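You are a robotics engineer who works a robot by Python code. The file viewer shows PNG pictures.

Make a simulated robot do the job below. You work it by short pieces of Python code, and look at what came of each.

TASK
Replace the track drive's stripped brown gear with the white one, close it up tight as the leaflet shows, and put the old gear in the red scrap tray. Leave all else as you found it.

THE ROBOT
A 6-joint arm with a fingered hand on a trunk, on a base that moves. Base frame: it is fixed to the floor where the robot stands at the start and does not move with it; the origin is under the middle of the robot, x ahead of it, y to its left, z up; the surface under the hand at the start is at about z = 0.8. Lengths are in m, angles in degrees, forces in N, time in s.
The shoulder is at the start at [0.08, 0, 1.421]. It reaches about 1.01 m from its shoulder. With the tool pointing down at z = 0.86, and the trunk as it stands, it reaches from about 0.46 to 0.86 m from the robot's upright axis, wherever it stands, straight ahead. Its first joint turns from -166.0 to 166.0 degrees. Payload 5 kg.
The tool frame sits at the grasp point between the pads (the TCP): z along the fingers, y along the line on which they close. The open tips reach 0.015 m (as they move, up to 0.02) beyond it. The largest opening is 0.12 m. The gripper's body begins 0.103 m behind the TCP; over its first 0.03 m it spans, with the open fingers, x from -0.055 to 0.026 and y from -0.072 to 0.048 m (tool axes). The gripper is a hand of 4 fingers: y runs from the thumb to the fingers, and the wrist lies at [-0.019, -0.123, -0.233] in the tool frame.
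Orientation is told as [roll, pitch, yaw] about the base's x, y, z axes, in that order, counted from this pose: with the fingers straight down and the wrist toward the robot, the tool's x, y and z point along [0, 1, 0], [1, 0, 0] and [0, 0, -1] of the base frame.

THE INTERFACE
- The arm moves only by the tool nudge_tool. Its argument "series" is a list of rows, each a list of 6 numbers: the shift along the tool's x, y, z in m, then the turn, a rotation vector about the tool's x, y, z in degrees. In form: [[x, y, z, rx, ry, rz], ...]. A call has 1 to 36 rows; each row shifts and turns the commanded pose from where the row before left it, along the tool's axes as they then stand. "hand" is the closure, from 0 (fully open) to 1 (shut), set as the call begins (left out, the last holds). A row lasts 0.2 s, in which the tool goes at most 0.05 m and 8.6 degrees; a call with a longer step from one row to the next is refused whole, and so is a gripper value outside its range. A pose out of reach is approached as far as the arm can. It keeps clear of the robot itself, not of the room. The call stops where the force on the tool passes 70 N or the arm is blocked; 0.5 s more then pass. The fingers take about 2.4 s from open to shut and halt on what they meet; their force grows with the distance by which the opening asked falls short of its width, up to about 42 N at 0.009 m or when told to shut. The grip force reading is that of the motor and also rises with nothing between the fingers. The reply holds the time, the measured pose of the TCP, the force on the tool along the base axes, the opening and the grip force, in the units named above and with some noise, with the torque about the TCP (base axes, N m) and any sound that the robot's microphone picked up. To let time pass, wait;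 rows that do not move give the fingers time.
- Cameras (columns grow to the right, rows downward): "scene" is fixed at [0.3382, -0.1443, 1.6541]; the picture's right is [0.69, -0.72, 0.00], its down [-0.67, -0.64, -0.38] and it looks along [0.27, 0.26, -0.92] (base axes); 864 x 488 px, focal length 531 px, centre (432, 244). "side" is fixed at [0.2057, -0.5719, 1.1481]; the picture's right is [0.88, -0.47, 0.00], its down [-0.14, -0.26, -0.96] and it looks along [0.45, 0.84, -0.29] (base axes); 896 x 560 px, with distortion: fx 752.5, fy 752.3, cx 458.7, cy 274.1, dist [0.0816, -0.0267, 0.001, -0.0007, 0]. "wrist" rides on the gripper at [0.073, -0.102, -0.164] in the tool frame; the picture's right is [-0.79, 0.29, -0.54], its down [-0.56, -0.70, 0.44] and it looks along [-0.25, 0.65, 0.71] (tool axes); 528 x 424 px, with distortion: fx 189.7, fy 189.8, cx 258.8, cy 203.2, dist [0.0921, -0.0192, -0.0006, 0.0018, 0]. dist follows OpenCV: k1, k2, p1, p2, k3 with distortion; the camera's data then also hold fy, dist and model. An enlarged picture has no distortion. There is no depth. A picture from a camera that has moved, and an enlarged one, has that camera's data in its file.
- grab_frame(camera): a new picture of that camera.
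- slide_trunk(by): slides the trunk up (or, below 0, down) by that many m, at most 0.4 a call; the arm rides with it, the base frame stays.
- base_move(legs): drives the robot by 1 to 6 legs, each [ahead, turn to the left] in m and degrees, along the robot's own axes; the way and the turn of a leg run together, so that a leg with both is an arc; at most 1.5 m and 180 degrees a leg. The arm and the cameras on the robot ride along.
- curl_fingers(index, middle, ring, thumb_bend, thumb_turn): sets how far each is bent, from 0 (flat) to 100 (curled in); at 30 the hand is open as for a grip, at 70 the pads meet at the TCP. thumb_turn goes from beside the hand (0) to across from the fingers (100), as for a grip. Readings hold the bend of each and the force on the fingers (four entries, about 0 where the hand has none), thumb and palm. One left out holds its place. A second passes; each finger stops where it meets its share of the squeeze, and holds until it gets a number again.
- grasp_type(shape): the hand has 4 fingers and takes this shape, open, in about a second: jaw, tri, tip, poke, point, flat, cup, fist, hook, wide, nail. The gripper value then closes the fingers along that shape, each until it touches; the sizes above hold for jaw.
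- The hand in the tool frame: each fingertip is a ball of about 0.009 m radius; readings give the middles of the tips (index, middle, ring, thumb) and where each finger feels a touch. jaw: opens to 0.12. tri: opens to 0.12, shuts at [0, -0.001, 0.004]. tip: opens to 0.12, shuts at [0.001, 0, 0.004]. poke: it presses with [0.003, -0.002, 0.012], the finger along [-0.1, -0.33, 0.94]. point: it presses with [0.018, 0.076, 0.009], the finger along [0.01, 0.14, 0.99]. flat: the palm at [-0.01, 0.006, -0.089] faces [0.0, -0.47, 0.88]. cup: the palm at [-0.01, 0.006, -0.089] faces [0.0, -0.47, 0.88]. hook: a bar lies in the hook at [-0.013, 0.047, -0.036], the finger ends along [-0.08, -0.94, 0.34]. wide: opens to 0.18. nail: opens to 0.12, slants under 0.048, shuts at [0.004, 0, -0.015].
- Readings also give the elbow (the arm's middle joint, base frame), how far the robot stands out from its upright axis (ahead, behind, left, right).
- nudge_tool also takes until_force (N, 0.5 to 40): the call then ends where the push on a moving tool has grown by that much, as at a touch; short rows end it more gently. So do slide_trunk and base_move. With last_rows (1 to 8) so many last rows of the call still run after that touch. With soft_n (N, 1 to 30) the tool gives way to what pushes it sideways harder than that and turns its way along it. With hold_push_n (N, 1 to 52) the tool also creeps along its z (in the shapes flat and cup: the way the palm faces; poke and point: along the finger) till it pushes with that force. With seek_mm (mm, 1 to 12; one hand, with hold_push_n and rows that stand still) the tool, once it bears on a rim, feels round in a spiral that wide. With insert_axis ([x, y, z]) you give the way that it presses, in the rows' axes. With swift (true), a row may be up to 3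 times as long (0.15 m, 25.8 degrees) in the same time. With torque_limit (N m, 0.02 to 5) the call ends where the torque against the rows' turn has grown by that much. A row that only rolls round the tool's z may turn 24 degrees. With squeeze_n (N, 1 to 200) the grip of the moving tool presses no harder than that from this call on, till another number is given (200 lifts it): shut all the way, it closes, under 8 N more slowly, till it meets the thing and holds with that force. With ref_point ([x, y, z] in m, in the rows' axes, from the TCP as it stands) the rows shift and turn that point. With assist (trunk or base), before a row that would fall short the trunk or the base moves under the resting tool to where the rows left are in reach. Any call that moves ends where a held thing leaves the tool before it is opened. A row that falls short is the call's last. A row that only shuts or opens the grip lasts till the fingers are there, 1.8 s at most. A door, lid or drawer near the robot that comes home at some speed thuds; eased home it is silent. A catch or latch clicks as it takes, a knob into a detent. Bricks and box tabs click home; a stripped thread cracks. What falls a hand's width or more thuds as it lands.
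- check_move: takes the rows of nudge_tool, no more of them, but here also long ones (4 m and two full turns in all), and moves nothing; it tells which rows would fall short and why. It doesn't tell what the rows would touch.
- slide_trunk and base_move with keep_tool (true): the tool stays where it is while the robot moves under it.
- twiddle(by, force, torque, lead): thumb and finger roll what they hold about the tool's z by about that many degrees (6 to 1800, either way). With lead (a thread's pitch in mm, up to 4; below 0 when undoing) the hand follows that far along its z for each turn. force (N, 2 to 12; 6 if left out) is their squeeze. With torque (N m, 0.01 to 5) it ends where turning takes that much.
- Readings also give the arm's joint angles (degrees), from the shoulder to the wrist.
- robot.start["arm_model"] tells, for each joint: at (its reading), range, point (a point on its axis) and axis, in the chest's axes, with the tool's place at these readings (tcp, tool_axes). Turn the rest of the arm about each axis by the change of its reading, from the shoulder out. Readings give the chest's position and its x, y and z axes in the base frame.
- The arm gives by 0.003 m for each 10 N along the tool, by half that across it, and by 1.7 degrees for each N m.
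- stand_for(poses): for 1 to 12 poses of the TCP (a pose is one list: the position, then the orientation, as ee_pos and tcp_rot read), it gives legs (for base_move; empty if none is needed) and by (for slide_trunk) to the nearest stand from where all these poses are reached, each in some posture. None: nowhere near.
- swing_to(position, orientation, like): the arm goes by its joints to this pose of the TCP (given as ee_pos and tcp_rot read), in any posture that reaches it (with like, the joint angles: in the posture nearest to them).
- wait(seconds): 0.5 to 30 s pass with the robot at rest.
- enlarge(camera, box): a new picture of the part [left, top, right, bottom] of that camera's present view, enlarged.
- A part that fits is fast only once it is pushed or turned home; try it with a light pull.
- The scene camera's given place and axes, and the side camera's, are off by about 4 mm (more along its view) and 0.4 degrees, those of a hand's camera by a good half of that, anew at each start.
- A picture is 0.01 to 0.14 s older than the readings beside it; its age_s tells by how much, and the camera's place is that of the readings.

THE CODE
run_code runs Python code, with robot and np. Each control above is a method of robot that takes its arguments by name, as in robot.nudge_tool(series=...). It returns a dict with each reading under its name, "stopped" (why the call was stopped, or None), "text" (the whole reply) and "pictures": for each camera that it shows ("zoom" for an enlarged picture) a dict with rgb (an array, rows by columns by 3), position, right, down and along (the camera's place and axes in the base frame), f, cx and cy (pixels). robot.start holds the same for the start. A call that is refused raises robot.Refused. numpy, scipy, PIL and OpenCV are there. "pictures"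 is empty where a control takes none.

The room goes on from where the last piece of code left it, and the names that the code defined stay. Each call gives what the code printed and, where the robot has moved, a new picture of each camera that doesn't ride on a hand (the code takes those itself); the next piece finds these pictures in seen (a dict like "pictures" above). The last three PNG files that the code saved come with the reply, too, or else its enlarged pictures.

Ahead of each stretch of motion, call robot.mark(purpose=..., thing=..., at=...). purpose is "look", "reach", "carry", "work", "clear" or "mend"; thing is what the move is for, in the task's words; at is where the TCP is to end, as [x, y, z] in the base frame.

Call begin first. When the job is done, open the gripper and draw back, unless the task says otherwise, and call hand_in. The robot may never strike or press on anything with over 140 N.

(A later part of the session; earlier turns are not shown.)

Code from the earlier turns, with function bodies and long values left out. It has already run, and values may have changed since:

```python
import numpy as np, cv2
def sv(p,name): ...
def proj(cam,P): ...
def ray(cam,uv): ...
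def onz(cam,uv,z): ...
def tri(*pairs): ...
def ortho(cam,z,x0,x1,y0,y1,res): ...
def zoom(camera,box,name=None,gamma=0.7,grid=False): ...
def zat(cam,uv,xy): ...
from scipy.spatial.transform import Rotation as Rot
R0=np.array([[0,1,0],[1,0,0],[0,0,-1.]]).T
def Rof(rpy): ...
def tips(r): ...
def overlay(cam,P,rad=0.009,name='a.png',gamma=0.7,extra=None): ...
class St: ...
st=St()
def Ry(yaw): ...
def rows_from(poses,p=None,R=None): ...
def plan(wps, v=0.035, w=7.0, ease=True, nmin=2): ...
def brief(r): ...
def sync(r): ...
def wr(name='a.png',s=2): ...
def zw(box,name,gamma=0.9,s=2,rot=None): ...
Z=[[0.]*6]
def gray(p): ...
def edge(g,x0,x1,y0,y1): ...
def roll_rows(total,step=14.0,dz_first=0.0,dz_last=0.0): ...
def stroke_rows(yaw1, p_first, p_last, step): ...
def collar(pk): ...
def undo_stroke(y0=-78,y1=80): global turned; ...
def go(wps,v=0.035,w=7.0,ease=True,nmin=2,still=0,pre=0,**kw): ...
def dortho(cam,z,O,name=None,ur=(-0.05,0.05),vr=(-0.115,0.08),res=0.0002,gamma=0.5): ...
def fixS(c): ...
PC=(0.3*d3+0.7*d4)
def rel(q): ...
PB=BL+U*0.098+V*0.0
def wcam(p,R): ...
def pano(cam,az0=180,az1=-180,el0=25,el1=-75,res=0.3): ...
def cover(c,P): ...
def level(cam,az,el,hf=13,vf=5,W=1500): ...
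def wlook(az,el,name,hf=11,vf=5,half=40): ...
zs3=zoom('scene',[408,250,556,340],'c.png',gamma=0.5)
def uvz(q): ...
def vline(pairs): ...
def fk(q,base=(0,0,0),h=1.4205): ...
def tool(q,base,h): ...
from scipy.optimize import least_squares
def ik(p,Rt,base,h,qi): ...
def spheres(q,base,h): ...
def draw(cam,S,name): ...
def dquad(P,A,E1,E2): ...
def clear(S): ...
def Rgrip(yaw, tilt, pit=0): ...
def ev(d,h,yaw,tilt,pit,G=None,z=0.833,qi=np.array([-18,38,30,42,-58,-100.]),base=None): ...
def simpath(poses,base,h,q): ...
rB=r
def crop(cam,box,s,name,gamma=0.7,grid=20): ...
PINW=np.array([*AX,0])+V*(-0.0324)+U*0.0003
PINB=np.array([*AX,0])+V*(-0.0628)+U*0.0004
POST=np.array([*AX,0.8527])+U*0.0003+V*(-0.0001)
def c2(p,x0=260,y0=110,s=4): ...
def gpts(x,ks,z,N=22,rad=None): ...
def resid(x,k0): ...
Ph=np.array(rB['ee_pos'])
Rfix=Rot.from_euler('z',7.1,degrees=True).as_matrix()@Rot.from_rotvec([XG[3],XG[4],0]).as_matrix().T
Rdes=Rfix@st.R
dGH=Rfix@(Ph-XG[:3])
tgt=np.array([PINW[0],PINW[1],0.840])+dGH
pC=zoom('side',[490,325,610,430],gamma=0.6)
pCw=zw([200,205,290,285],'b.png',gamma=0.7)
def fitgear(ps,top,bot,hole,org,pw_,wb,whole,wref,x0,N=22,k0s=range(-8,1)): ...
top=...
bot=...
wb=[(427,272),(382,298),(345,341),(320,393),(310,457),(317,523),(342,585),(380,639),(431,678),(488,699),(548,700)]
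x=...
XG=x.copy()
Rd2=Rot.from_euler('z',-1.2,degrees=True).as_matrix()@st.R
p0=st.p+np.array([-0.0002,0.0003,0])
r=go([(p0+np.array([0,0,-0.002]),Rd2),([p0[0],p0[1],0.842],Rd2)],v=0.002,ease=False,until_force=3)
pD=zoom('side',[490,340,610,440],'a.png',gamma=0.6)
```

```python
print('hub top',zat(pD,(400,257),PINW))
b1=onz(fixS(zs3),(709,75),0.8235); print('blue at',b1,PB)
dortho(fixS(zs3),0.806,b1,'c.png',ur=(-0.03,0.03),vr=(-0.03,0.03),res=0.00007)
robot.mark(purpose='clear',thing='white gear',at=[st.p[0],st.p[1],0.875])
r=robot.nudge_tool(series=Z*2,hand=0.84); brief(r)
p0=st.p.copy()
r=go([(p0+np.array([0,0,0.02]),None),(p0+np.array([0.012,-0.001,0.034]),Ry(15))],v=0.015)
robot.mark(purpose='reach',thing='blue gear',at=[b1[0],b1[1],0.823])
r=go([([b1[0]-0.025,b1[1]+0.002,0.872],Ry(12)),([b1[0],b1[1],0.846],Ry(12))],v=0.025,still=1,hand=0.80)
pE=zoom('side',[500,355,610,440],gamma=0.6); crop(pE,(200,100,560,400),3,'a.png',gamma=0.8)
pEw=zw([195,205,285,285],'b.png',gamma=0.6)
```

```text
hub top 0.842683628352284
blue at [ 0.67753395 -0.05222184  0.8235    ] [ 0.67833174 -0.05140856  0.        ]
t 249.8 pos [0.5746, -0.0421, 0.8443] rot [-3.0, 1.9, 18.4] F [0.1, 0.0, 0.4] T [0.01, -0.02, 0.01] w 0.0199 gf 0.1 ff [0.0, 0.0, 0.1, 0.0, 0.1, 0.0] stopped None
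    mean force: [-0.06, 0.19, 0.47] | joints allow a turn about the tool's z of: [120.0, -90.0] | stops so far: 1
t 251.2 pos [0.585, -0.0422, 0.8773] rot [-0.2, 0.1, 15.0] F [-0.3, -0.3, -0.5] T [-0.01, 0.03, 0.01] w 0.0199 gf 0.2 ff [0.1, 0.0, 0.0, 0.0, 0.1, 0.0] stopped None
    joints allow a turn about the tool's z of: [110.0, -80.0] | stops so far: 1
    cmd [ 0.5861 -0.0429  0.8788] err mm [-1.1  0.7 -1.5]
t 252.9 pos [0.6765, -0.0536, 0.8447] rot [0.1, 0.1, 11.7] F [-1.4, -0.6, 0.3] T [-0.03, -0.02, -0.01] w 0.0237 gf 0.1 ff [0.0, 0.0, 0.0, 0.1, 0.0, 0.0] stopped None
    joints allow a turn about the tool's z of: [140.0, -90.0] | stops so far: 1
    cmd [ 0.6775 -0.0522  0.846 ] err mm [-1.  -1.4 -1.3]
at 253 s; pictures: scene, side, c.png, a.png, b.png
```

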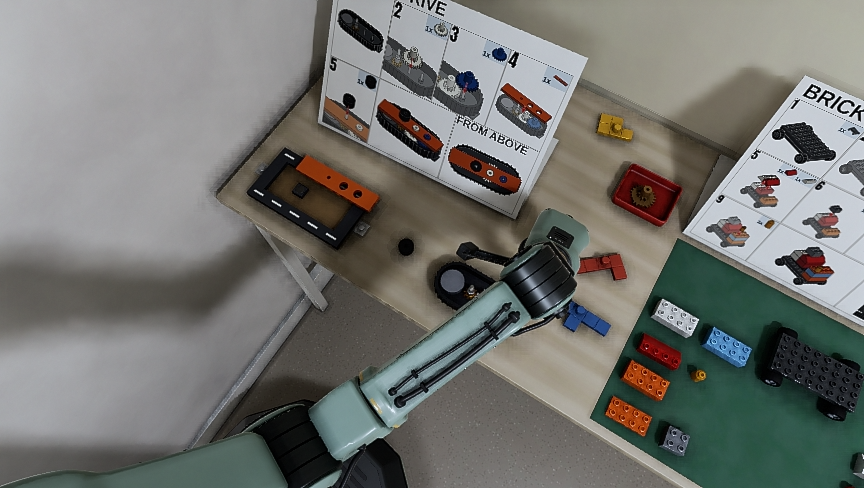

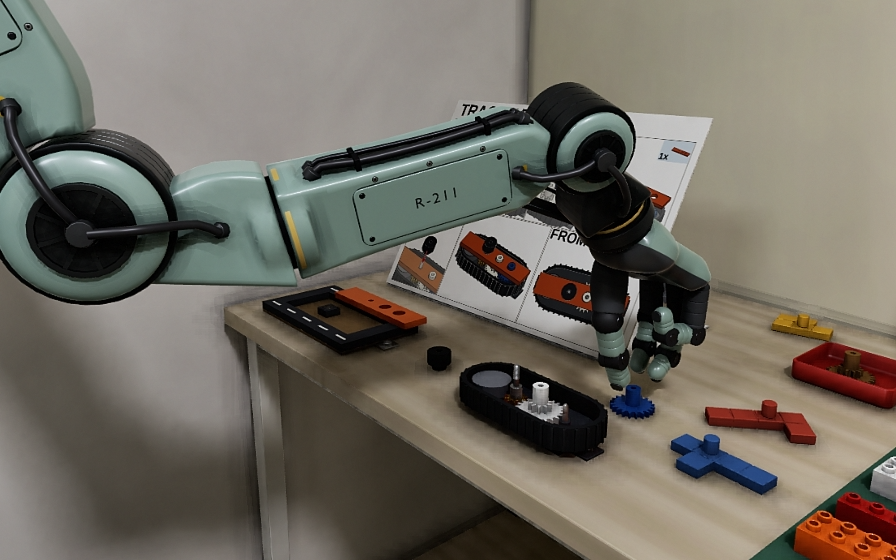

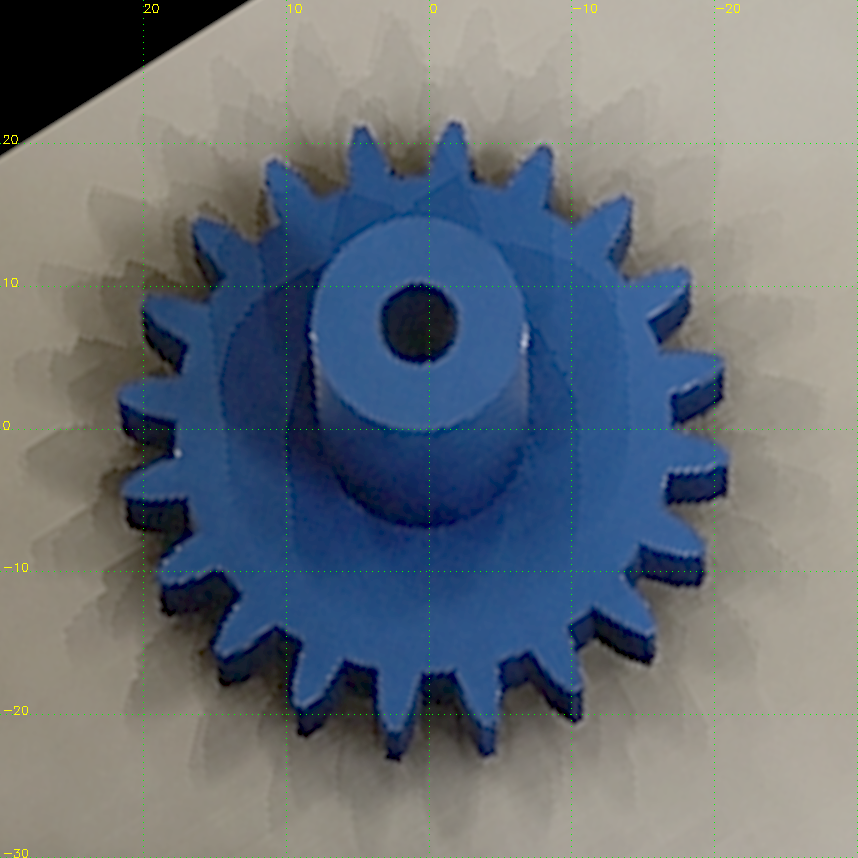

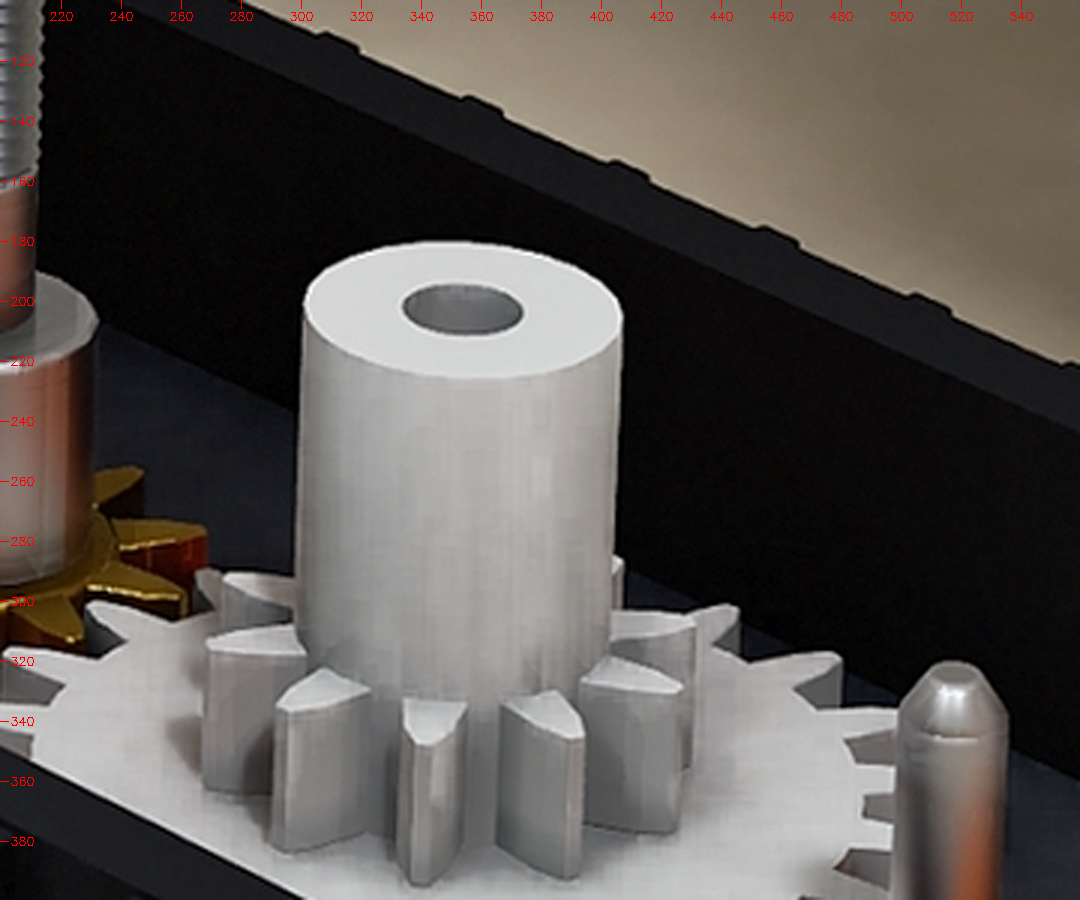

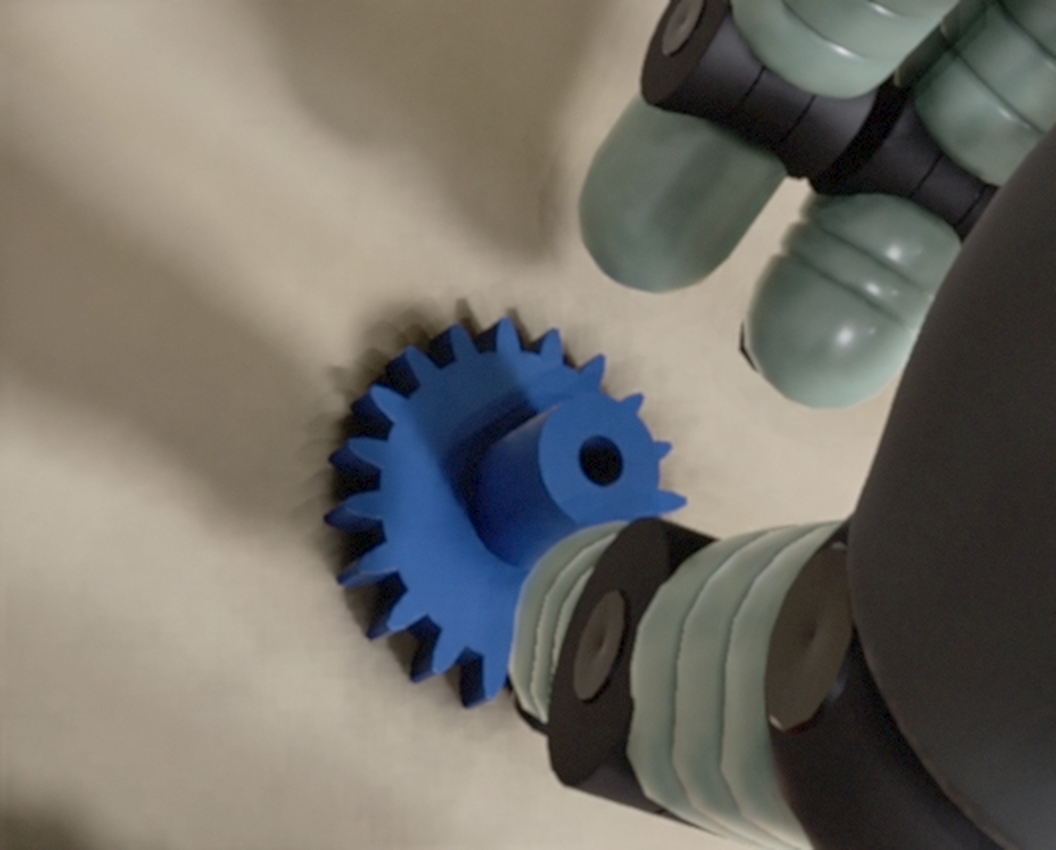

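```python
sm=[(225,575),(208,646),(283,708),(424,743),(574,736),(680,689),(695,621),(620,561)]
f=lambda y:(proj(pE,gpts(np.r_[y[0],y[1],y[2],0,0,y[3],0.0118],range(8),0,10))-np.array([c2(v,200,100,3) for v in sm])).ravel()
s=least_squares(lambda y:np.r_[f(y),(y[:2]-PINW[:2])/0.0002],np.r_[PINW[:2],0.826,np.radians(120)],x_scale=[1e-3,1e-3,1e-3,0.01]); print(s.x,np.abs(s.fun).max())
al=(np.degrees(s.x[3])+78+18)%36-18; want=(102-al/2+9)%18; print('small tooth offset',al,'blue teeth wanted at',want,'now',95.6%18)
dyaw=(want-95.6+9)%18-9; print('turn',dyaw)
bw=onz(pEw,(601/2,460/2),0.8230); print('blue by wrist',bw,b1)
BG=(bw+b1)/2
r=go([([BG[0],BG[1],0.834],None),([BG[0],BG[1],0.8238],None)],v=0.004,ease=False,until_force=3,still=1)
if not r['stopped']:
    r=robot.nudge_tool(series=Z*3,hand=1.0,squeeze_n=7); brief(r); print(r['fingertips'])
    robot.mark(purpose='carry',thing='blue gear back to its pin',at=[PINB[0],PINB[1],0.844])
    r=go([([BG[0],BG[1],0.845],None),([BG[0]-0.02,BG[1]-0.004,0.872],12+dyaw/2),([PINB[0]+0.015,PINB[1]+0.003,0.877],12+dyaw),([PINB[0],PINB[1],0.872],12+dyaw)],v=0.016)
    r=go([([PINB[0],PINB[1],0.865],None)],v=0.002,ease=False,still=1); rF=r; print(r['fingertips'])
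    pF=zoom('side',[510,345,620,435],gamma=0.6); crop(pF,(230,130,530,380),4,'a.png',gamma=0.6)
    pFw=zw([190,185,290,285],'b.png',gamma=0.6)
```

```text
[ 0.57635279 -0.04198336  0.8260862   2.12076325] 1.2188817921800137
small tooth offset -16.489216388646156 blue teeth wanted at 11.244608194323078 now 5.599999999999994
turn 5.644608194323084
blue by wrist [ 0.67920324 -0.05331514  0.823     ] [ 0.67753395 -0.05222184  0.8235    ]
t 254.5 pos [0.6774, -0.0532, 0.8217] rot [0.0, 0.1, 11.7] F [-0.4, -0.7, -0.1] T [0.03, -0.04, 0.02] w 0.0237 gf 0.1 ff [0.0, 0.1, 0.0, 0.0, 0.0, 0.1] stopped None
    joints allow a turn about the tool's z of: [130.0, -80.0] | stops so far: 1
    cmd [ 0.6784 -0.0528  0.8238] err mm [-1.  -0.4 -2.1]
t 256.2 pos [0.6774, -0.0532, 0.8221] rot [0.0, 0.1, 11.7] F [1.4, 1.2, 0.2] T [0.01, -0.02, 0.01] w 0.0045 gf 5.6 ff [3.0, 2.1, 0.0, 0.0, 4.8, 0.0] stopped None
    mean force: [-0.48, -0.06, 0.04] | touch: [[0.0061, 0.0039, 0.0049], [-0.0072, 0.0045, 0.0055], -, [0.0008, -0.0044, 0.0024]] | joints allow a turn about the tool's z of: [130.0, -80.0] | stops so far: 1
[[0.0124, 0.009, 0.0051], [-0.0106, 0.011, 0.005], [-0.0328, -0.0081, -0.0713], [0.0002, -0.0121, 0.0029]]
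t 258.8 pos [0.5812, -0.0718, 0.8725] rot [-0.1, 0.1, 17.7] F [-0.2, -0.2, -0.5] T [0.0, -0.03, 0.01] w 0.0042 gf 6.8 ff [3.7, 2.8, 0.0, 0.1, 5.7, 0.0] stopped None
    touch: [[0.0071, 0.0037, 0.0052], [-0.0075, 0.0052, 0.004], -, [0.0014, -0.0047, 0.004]] | joints allow a turn about the tool's z of: [120.0, -80.0] | stops so far: 1
    cmd [ 0.5826 -0.0716  0.872 ] err mm [-1.4 -0.2  0.5]
t 259.9 pos [0.5825, -0.0724, 0.8637] rot [0.0, 0.2, 17.7] F [1.6, -0.1, 0.9] T [0.0, 0.01, 0.01] w 0.0042 gf 7.5 ff [3.7, 2.9, 0.0, 0.0, 5.8, 0.0] stopped None
    touch: [[0.0074, 0.0044, 0.005], [-0.0072, 0.0057, 0.0039], -, [0.0011, -0.0042, 0.0032]] | joints allow a turn about the tool's z of: [120.0, -80.0] | stops so far: 1
    cmd [ 0.5826 -0.0716  0.865 ] err mm [-0.1 -0.8 -1.3]
[[0.0124, 0.009, 0.0051], [-0.0113, 0.0103, 0.0037], [-0.0331, -0.0046, -0.0775], [0.0002, -0.0121, 0.0029]]
at 260 s; pictures: scene, side, a.png, b.png
```

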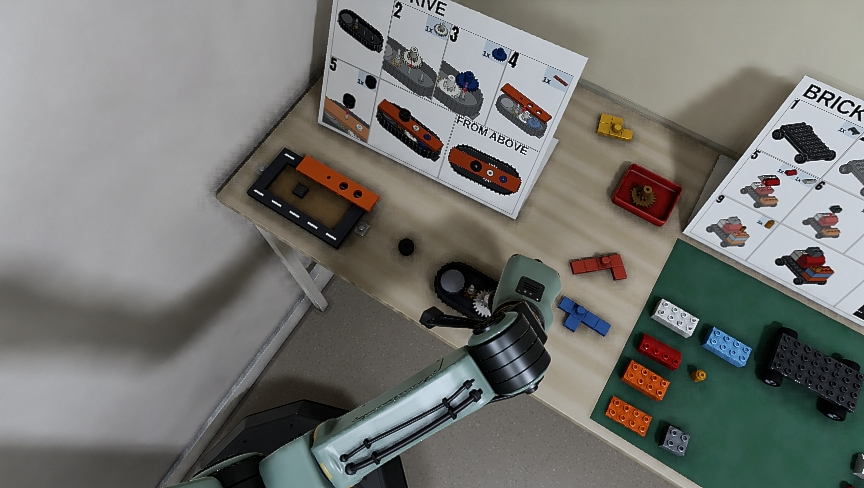

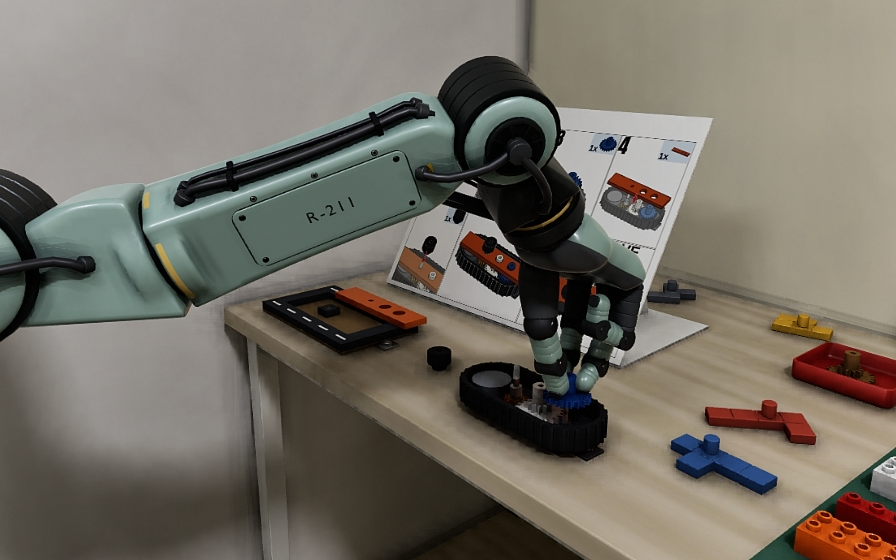

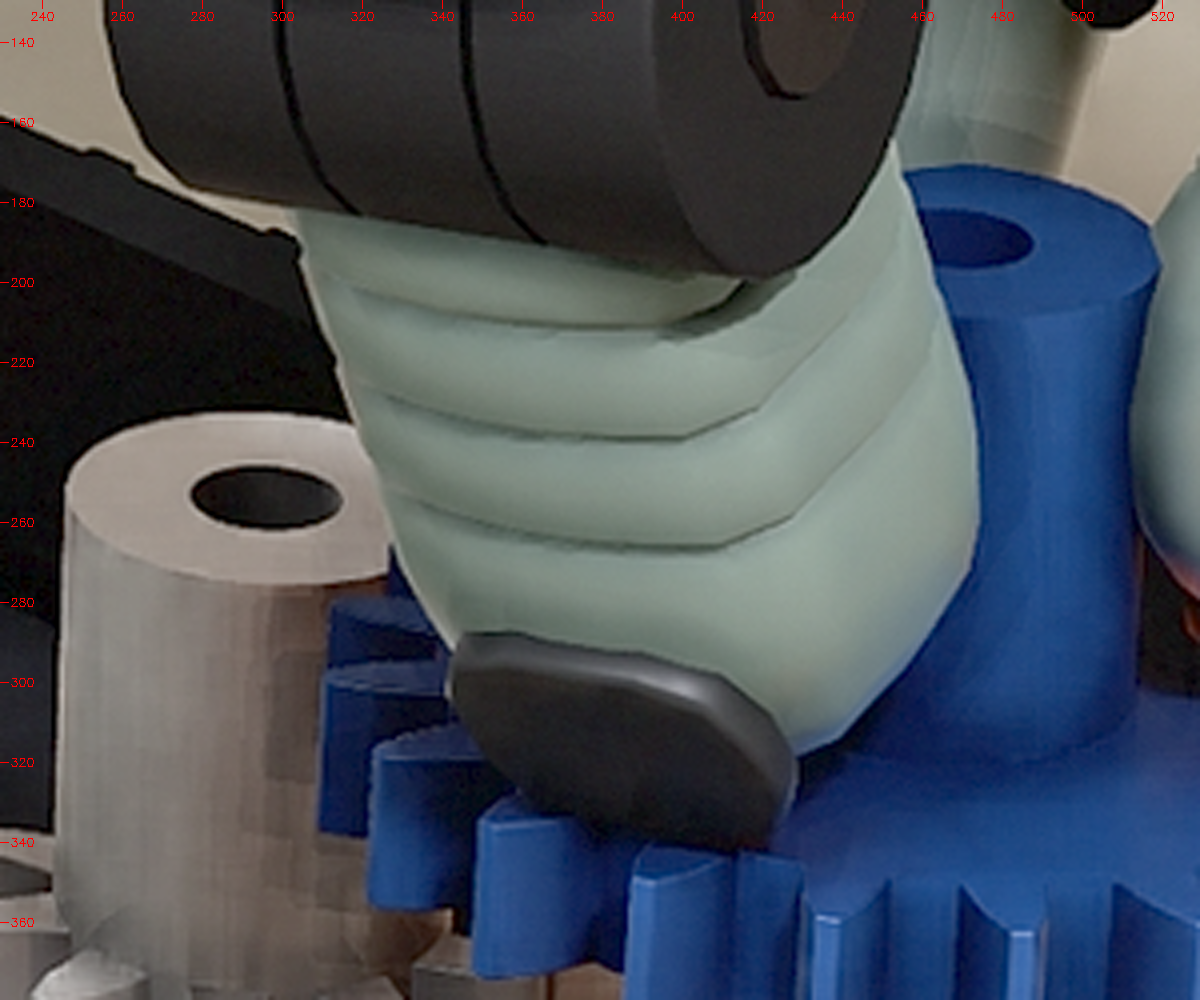

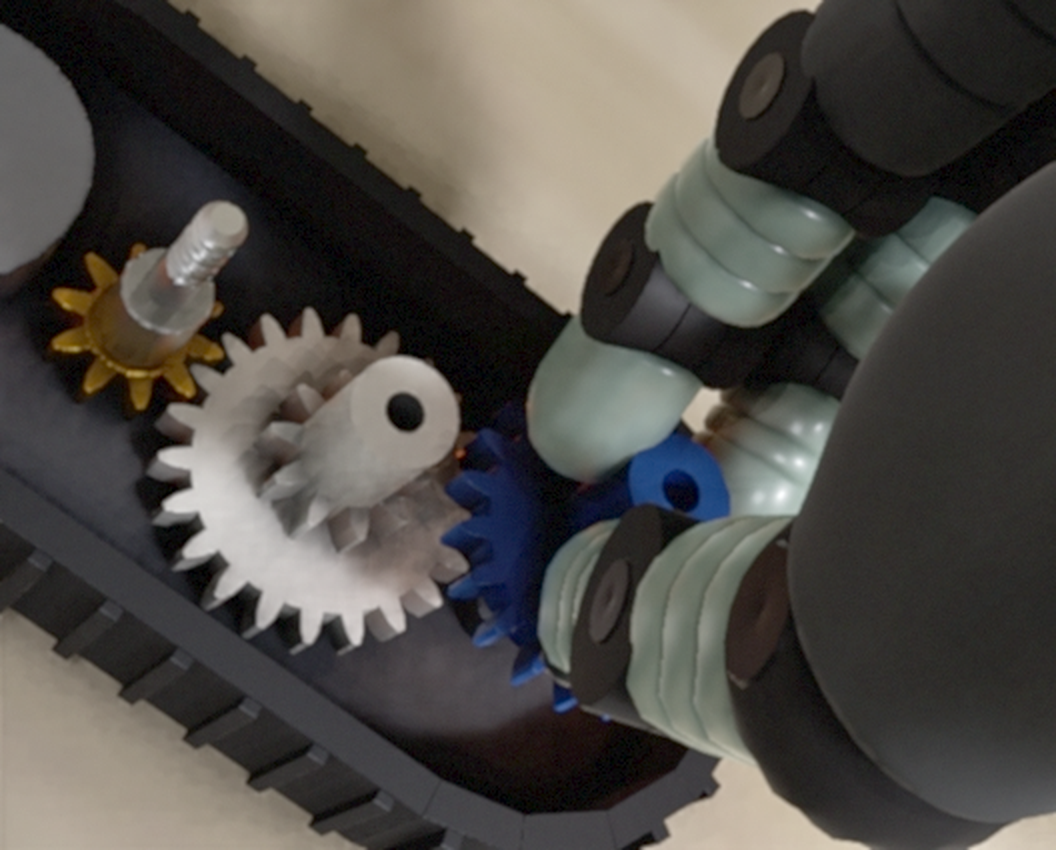

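```python
crop(pF,(300,160,640,420),4,'a.png',gamma=0.55)
pFw2=zw([222,215,280,275],'b.png',gamma=0.5)
```

```text
at 260 s; pictures: a.png, b.png
```

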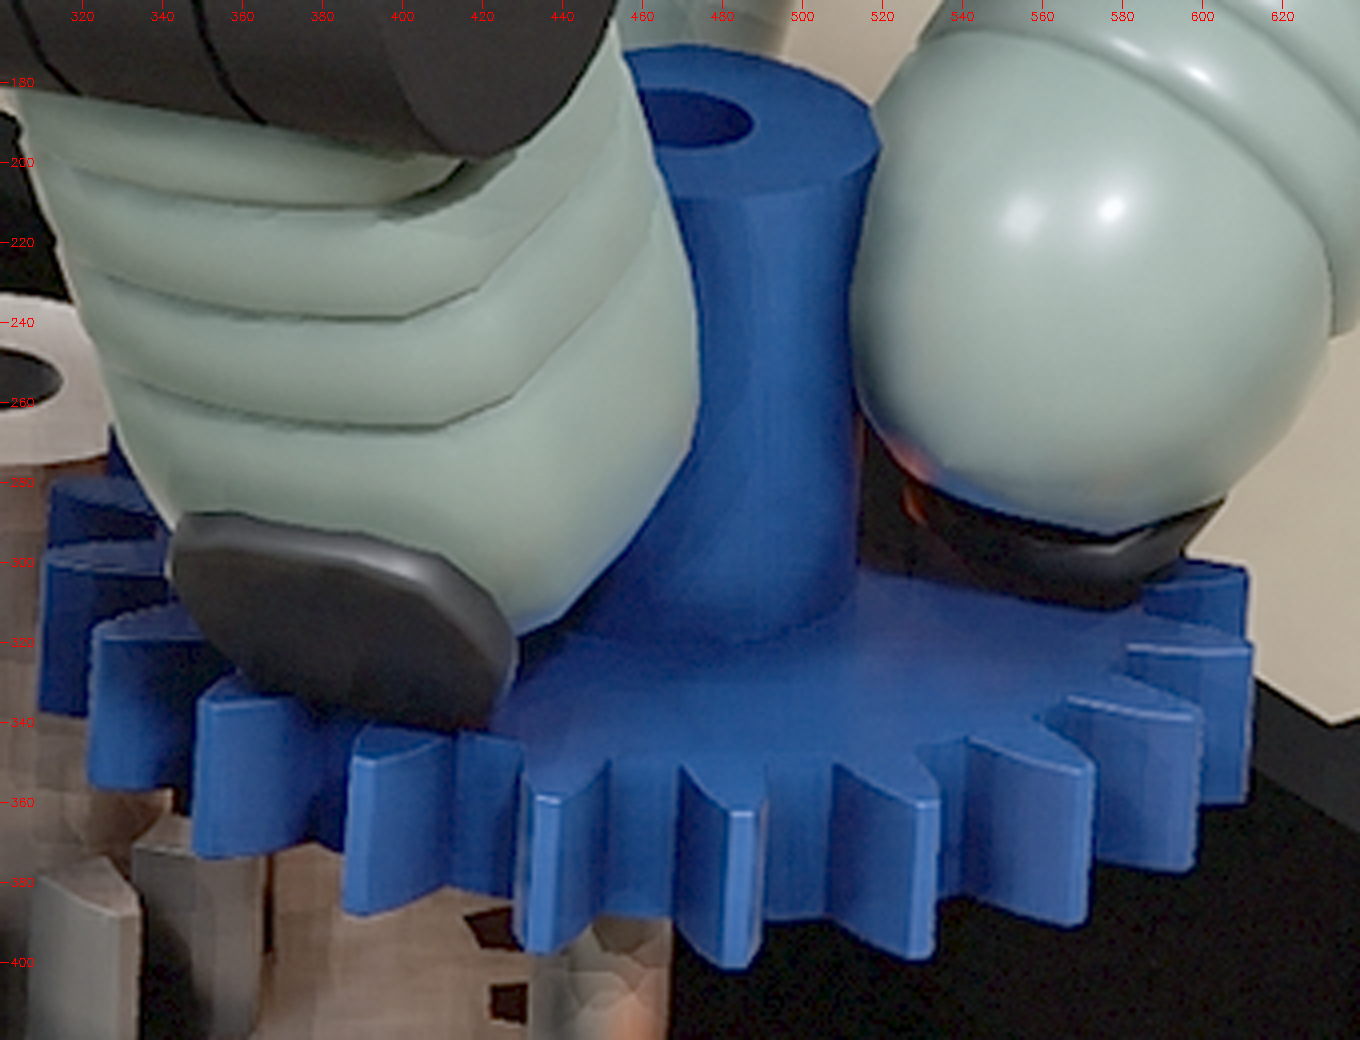

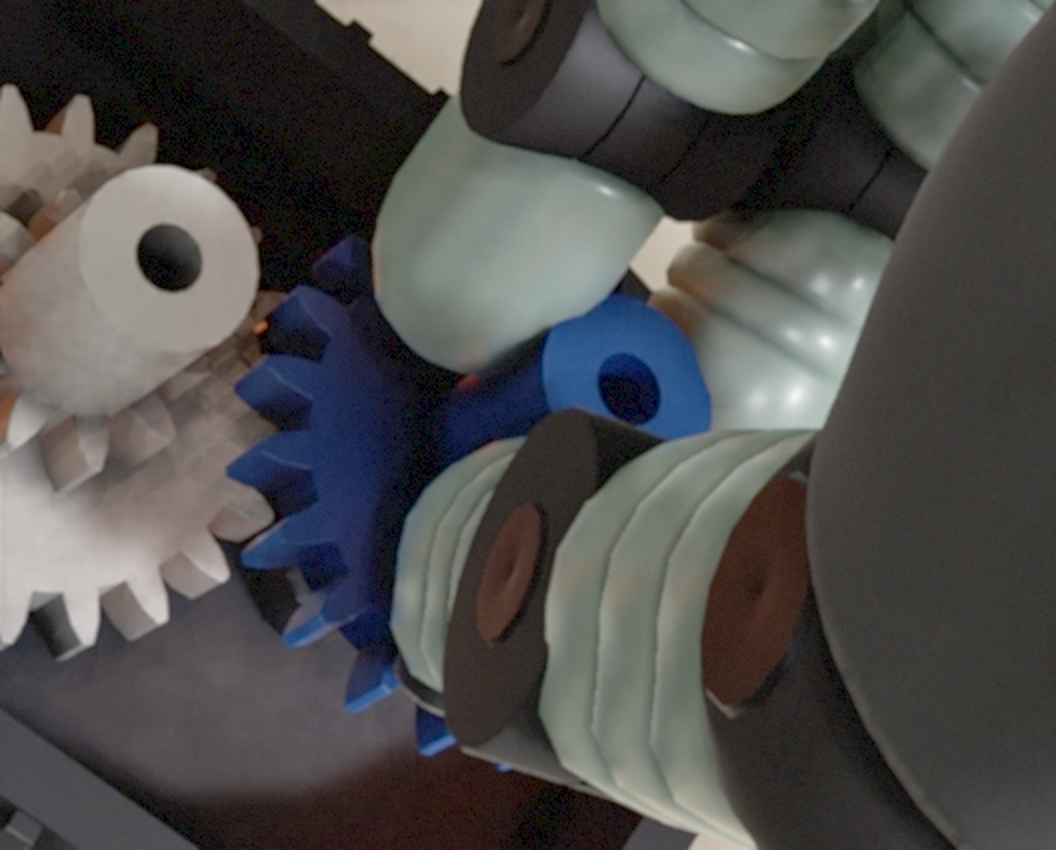

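```python
top={0:(52,486),1:(47,560),2:(96,634),3:(206,705),4:(362,761),5:(548,797),6:(740,811),7:(925,800),8:(1085,768),9:(1196,714),10:(1251,646),11:(1247,569)}
bot={1:(41,712),2:(90,785),3:(198,856),4:(354,913),5:(540,952),6:(735,968),7:(920,959),8:(1079,925),9:(1190,869),10:(1245,801)}
wb=[(317,268),(265,320),(235,388),(228,471),(244,559),(286,641),(350,708),(424,751)]
WH=tri((pF,c2((267,497),230,130)),(pFw2,(169/2,258/2))); print('white hub',rel(WH[0]),WH[1])
WHp=np.array([PINW[0],PINW[1],0.8428]); WHp=WHp+(onz(pF,c2((267,497),230,130),0.8428)-WHp)@np.outer(pF['right'],pF['right']); print(rel(WHp))
# post top carried over from the wider wrist picture
uvp=proj(pFw2,pFw['position']+ray(pFw,(226/2,221/2))[1])[0]*2
x=fitgear(pF,top,bot,(678,118),(300,160),pFw2,wb,(629,388),[(WHp,(169,258)),(POST,uvp)],np.r_[PINB[:2],0.84,0,0,np.radians(130),0.022,0.006,0.024,0,0,0],N=20)
print('bottom centre',x[:3].round(4),'minus pin',((x[:3]-PINB)*1000).round(2)[:2],'tilt',np.degrees(x[3:5]).round(2),'phase vs wanted',((np.degrees(x[5])-want+9)%18-9).round(2),'r,t,H',x[6:9].round(4),'dcam',(x[9:]*1000).round(2))
XB=x.copy(); print('pin in side',proj(pF,[PINB[0],PINB[1],0.826]),c2((600,1000),300,160), 'gear centre projected down',proj(pF,[x[0],x[1],0.826]))
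```

```text
white hub (np.float64(-0.71), np.float64(-33.31), np.float64(0.8433)) [0.2, 0.2]
(np.float64(0.4), np.float64(-32.49), np.float64(0.8428))
k0 -3 rms 0.86
bottom centre [ 0.5842 -0.0723  0.8403] minus pin [ 1.53 -0.7 ] tilt [-2.13  2.31] phase vs wanted -2.78 r,t,H [0.0217 0.0059 0.023 ] dcam [ 2.1   0.79 -2.33]
pin in side [[443.88407027 428.48670947]] [449.5 409.5] gear centre projected down [[455.35945328 428.15812367]]
at 260 s; pictures: none, as the robot has not moved
```

```python
robot.mark(purpose='work',thing='blue gear: set it on its pin, in mesh',at=[PINB[0],PINB[1],0.844])
Rfix=Rot.from_euler('z',2.8,degrees=True).as_matrix()@Rot.from_rotvec([XB[3],XB[4],0]).as_matrix().T
arm=np.array(rF['ee_pos'])-XB[:3]
p0=st.p+(Rfix@arm-arm)+np.array([-0.0009,0.0003,0]); Rd=Rfix@st.R; print(p0,Rot.from_matrix(Rd@R0.T).as_euler('xyz',degrees=True))
r=go([(p0+np.array([0,0,-0.0015]),Rd)],v=0.002,w=1.6,ease=False)
r=go([([p0[0],p0[1],0.841],None)],v=0.002,ease=False,until_force=3); print(r['fingertips'])
pG=zoom('side',[510,355,620,445],'a.png',gamma=0.55)
pGw=zw([205,195,290,280],'b.png',gamma=0.55)
```

```text
[ 0.58085181 -0.07233993  0.86489509] [ 1.3281845  -2.85113862 20.4115535 ]
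t 260.8 pos [0.5796, -0.0716, 0.8626] rot [1.4, -2.7, 20.4] F [0.3, -0.1, 0.3] T [-0.01, -0.01, -0.02] w 0.0042 gf 6.8 ff [3.7, 2.7, 0.0, 0.1, 5.8, 0.0] stopped None
    touch: [[0.0072, 0.0043, 0.0045], [-0.0073, 0.0054, 0.0039], -, [0.0006, -0.0055, 0.0038]] | joints allow a turn about the tool's z of: [130.0, -80.0] | stops so far: 1
    cmd [ 0.5809 -0.0723  0.8634] err mm [-1.3  0.7 -0.8]
t 263.9 pos [0.5801, -0.0721, 0.8426] rot [1.4, -2.7, 20.3] F [0.7, -0.4, 1.2] T [0.04, 0.01, -0.02] w 0.0037 gf 7.2 ff [4.1, 3.8, 0.0, 0.1, 6.3, 0.1] stopped stopped in row 12: the force on the tool changed by as much as was asked; the commanded pose now lies on the row's line, as far along as the tool got
    touch: [[0.0077, 0.004, 0.0052], [-0.0057, 0.0053, 0.004], -, [0.0009, -0.005, 0.0046]] | joints allow a turn about the tool's z of: [130.0, -90.0] | stops so far: 1 | stopped in row 12: the force on the tool changed by as much as was asked; the commanded pose now lies on the row's line, as far along as the tool got
    cmd [ 0.5809 -0.0723  0.8426] err mm [-0.8  0.2  0. ]
[[0.0124, 0.009, 0.0051], [-0.0108, 0.0102, 0.0034], [-0.0331, -0.0046, -0.0775], [0.001, -0.0128, 0.0021]]
at 264 s; pictures: scene, side, a.png, b.png
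```

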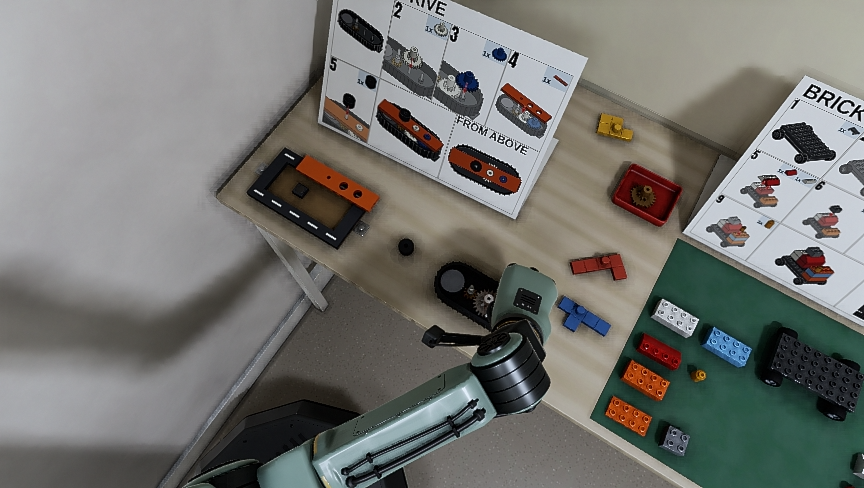

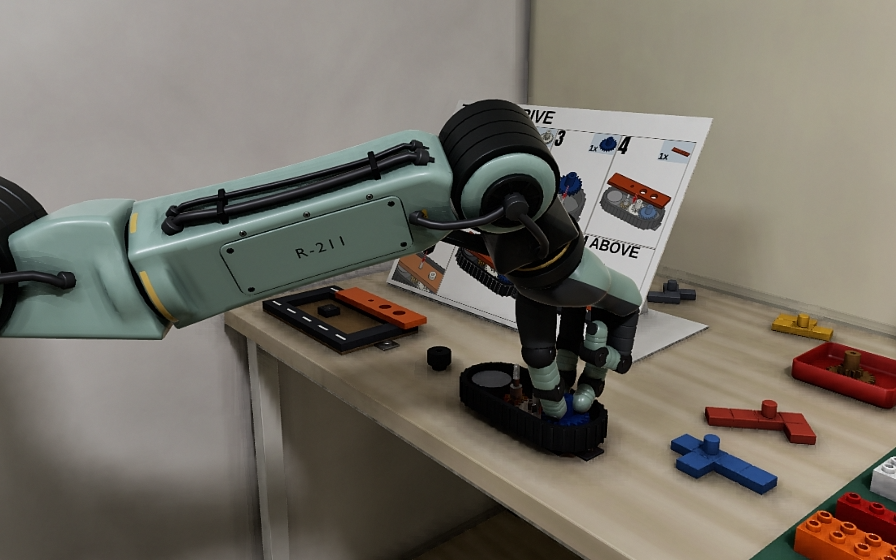

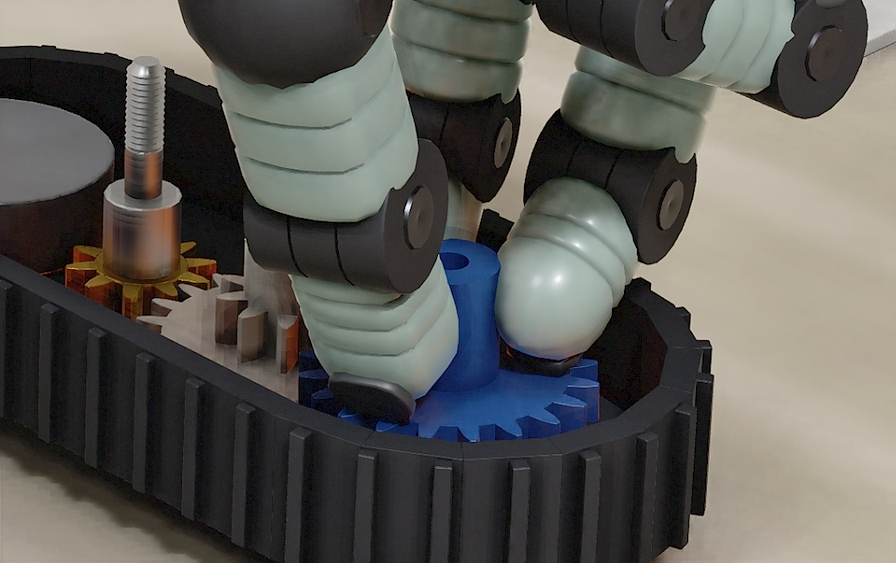

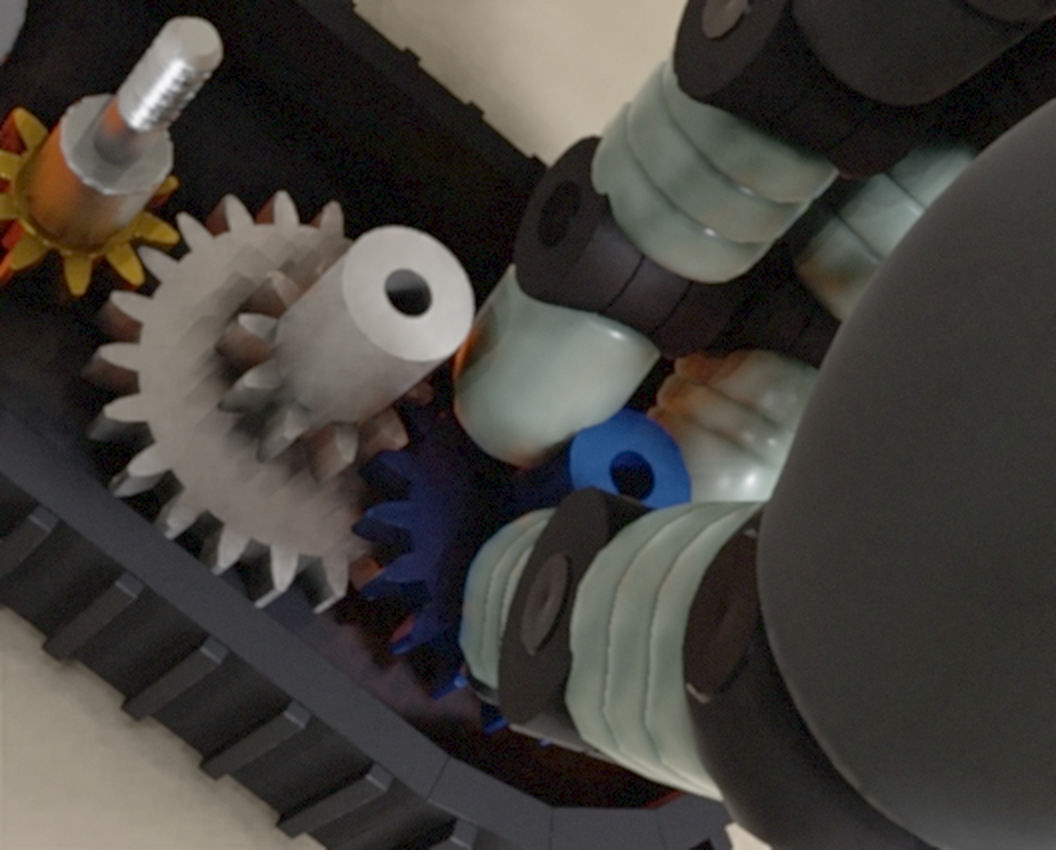

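```python
print('blue hub top',zat(pG,(452,261),PINB))
zc1=zoom('scene',[280,140,400,225]); zc2=zoom('side',[320,270,440,345],'b.png',gamma=0.6)
dortho(fixS(zc1),0.8217,PC,'a.png',ur=(-0.04,0.04),vr=(-0.1,0.1),res=0.00018,gamma=0.7)
robot.mark(purpose='clear',thing='blue gear',at=[st.p[0],st.p[1],0.88])
r=robot.nudge_tool(series=Z*2,hand=0.865); brief(r)
p0=st.p.copy()
r=go([(p0+np.array([0,0,0.022]),None),(p0+np.array([-0.001,0.012,0.042]),Ry(17))],v=0.016)
robot.mark(purpose='reach',thing='orange cover',at=[PC[0],PC[1],0.828])
r=go([([0.572,0.06,0.895],Ry(13)),([PC[0]+0.004,PC[1]-0.05,0.878],Ry(12)),([PC[0],PC[1],0.848],Ry(12))],v=0.035,hand=0.63,still=1)
zs4=zoom('scene',[408,250,556,340],'c.png',gamma=0.5); zd4=zoom('side',[455,345,615,465])
pHw=zw([170,165,330,325],'d.png',gamma=0.7)
print(zat(zd4,(477,190),PINW))
```

```text
blue hub top 0.842807604360122
t 265.4 pos [0.5802, -0.0721, 0.8421] rot [1.4, -2.6, 20.3] F [-0.2, -1.1, -0.5] T [0.0, 0.04, 0.02] w 0.0152 gf 0.0 ff [0.0, 0.0, 0.0, 0.0, 0.0, 0.0] stopped None
    mean force: [0.19, -0.15, 0.66] | joints allow a turn about the tool's z of: [130.0, -90.0] | stops so far: 1
t 266.6 pos [0.5778, -0.0613, 0.8855] rot [-0.3, 0.0, 17.0] F [-0.2, -0.3, 0.6] T [0.02, 0.03, -0.02] w 0.0152 gf 0.0 ff [0.0, 0.1, 0.0, 0.0, 0.1, 0.0] stopped None
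    joints allow a turn about the tool's z of: [110.0, -70.0] | stops so far: 1
    cmd [ 0.5799 -0.0603  0.8846] err mm [-2.1 -1.   0.9]
t 269.8 pos [0.5517, 0.3007, 0.8488] rot [-0.3, 0.0, 12.2] F [0.7, 0.3, 0.5] T [0.01, 0.01, 0.02] w 0.0413 gf 0.0 ff [0.0, 0.1, 0.0, 0.1, 0.0, 0.0] stopped None
    joints allow a turn about the tool's z of: [140.0, -160.0] | stops so far: 1
    cmd [0.5536 0.3003 0.848 ] err mm [-1.9  0.4  0.8]
0.8429186144628769
at 270 s; pictures: scene, side, a.png, c.png, d.png
```

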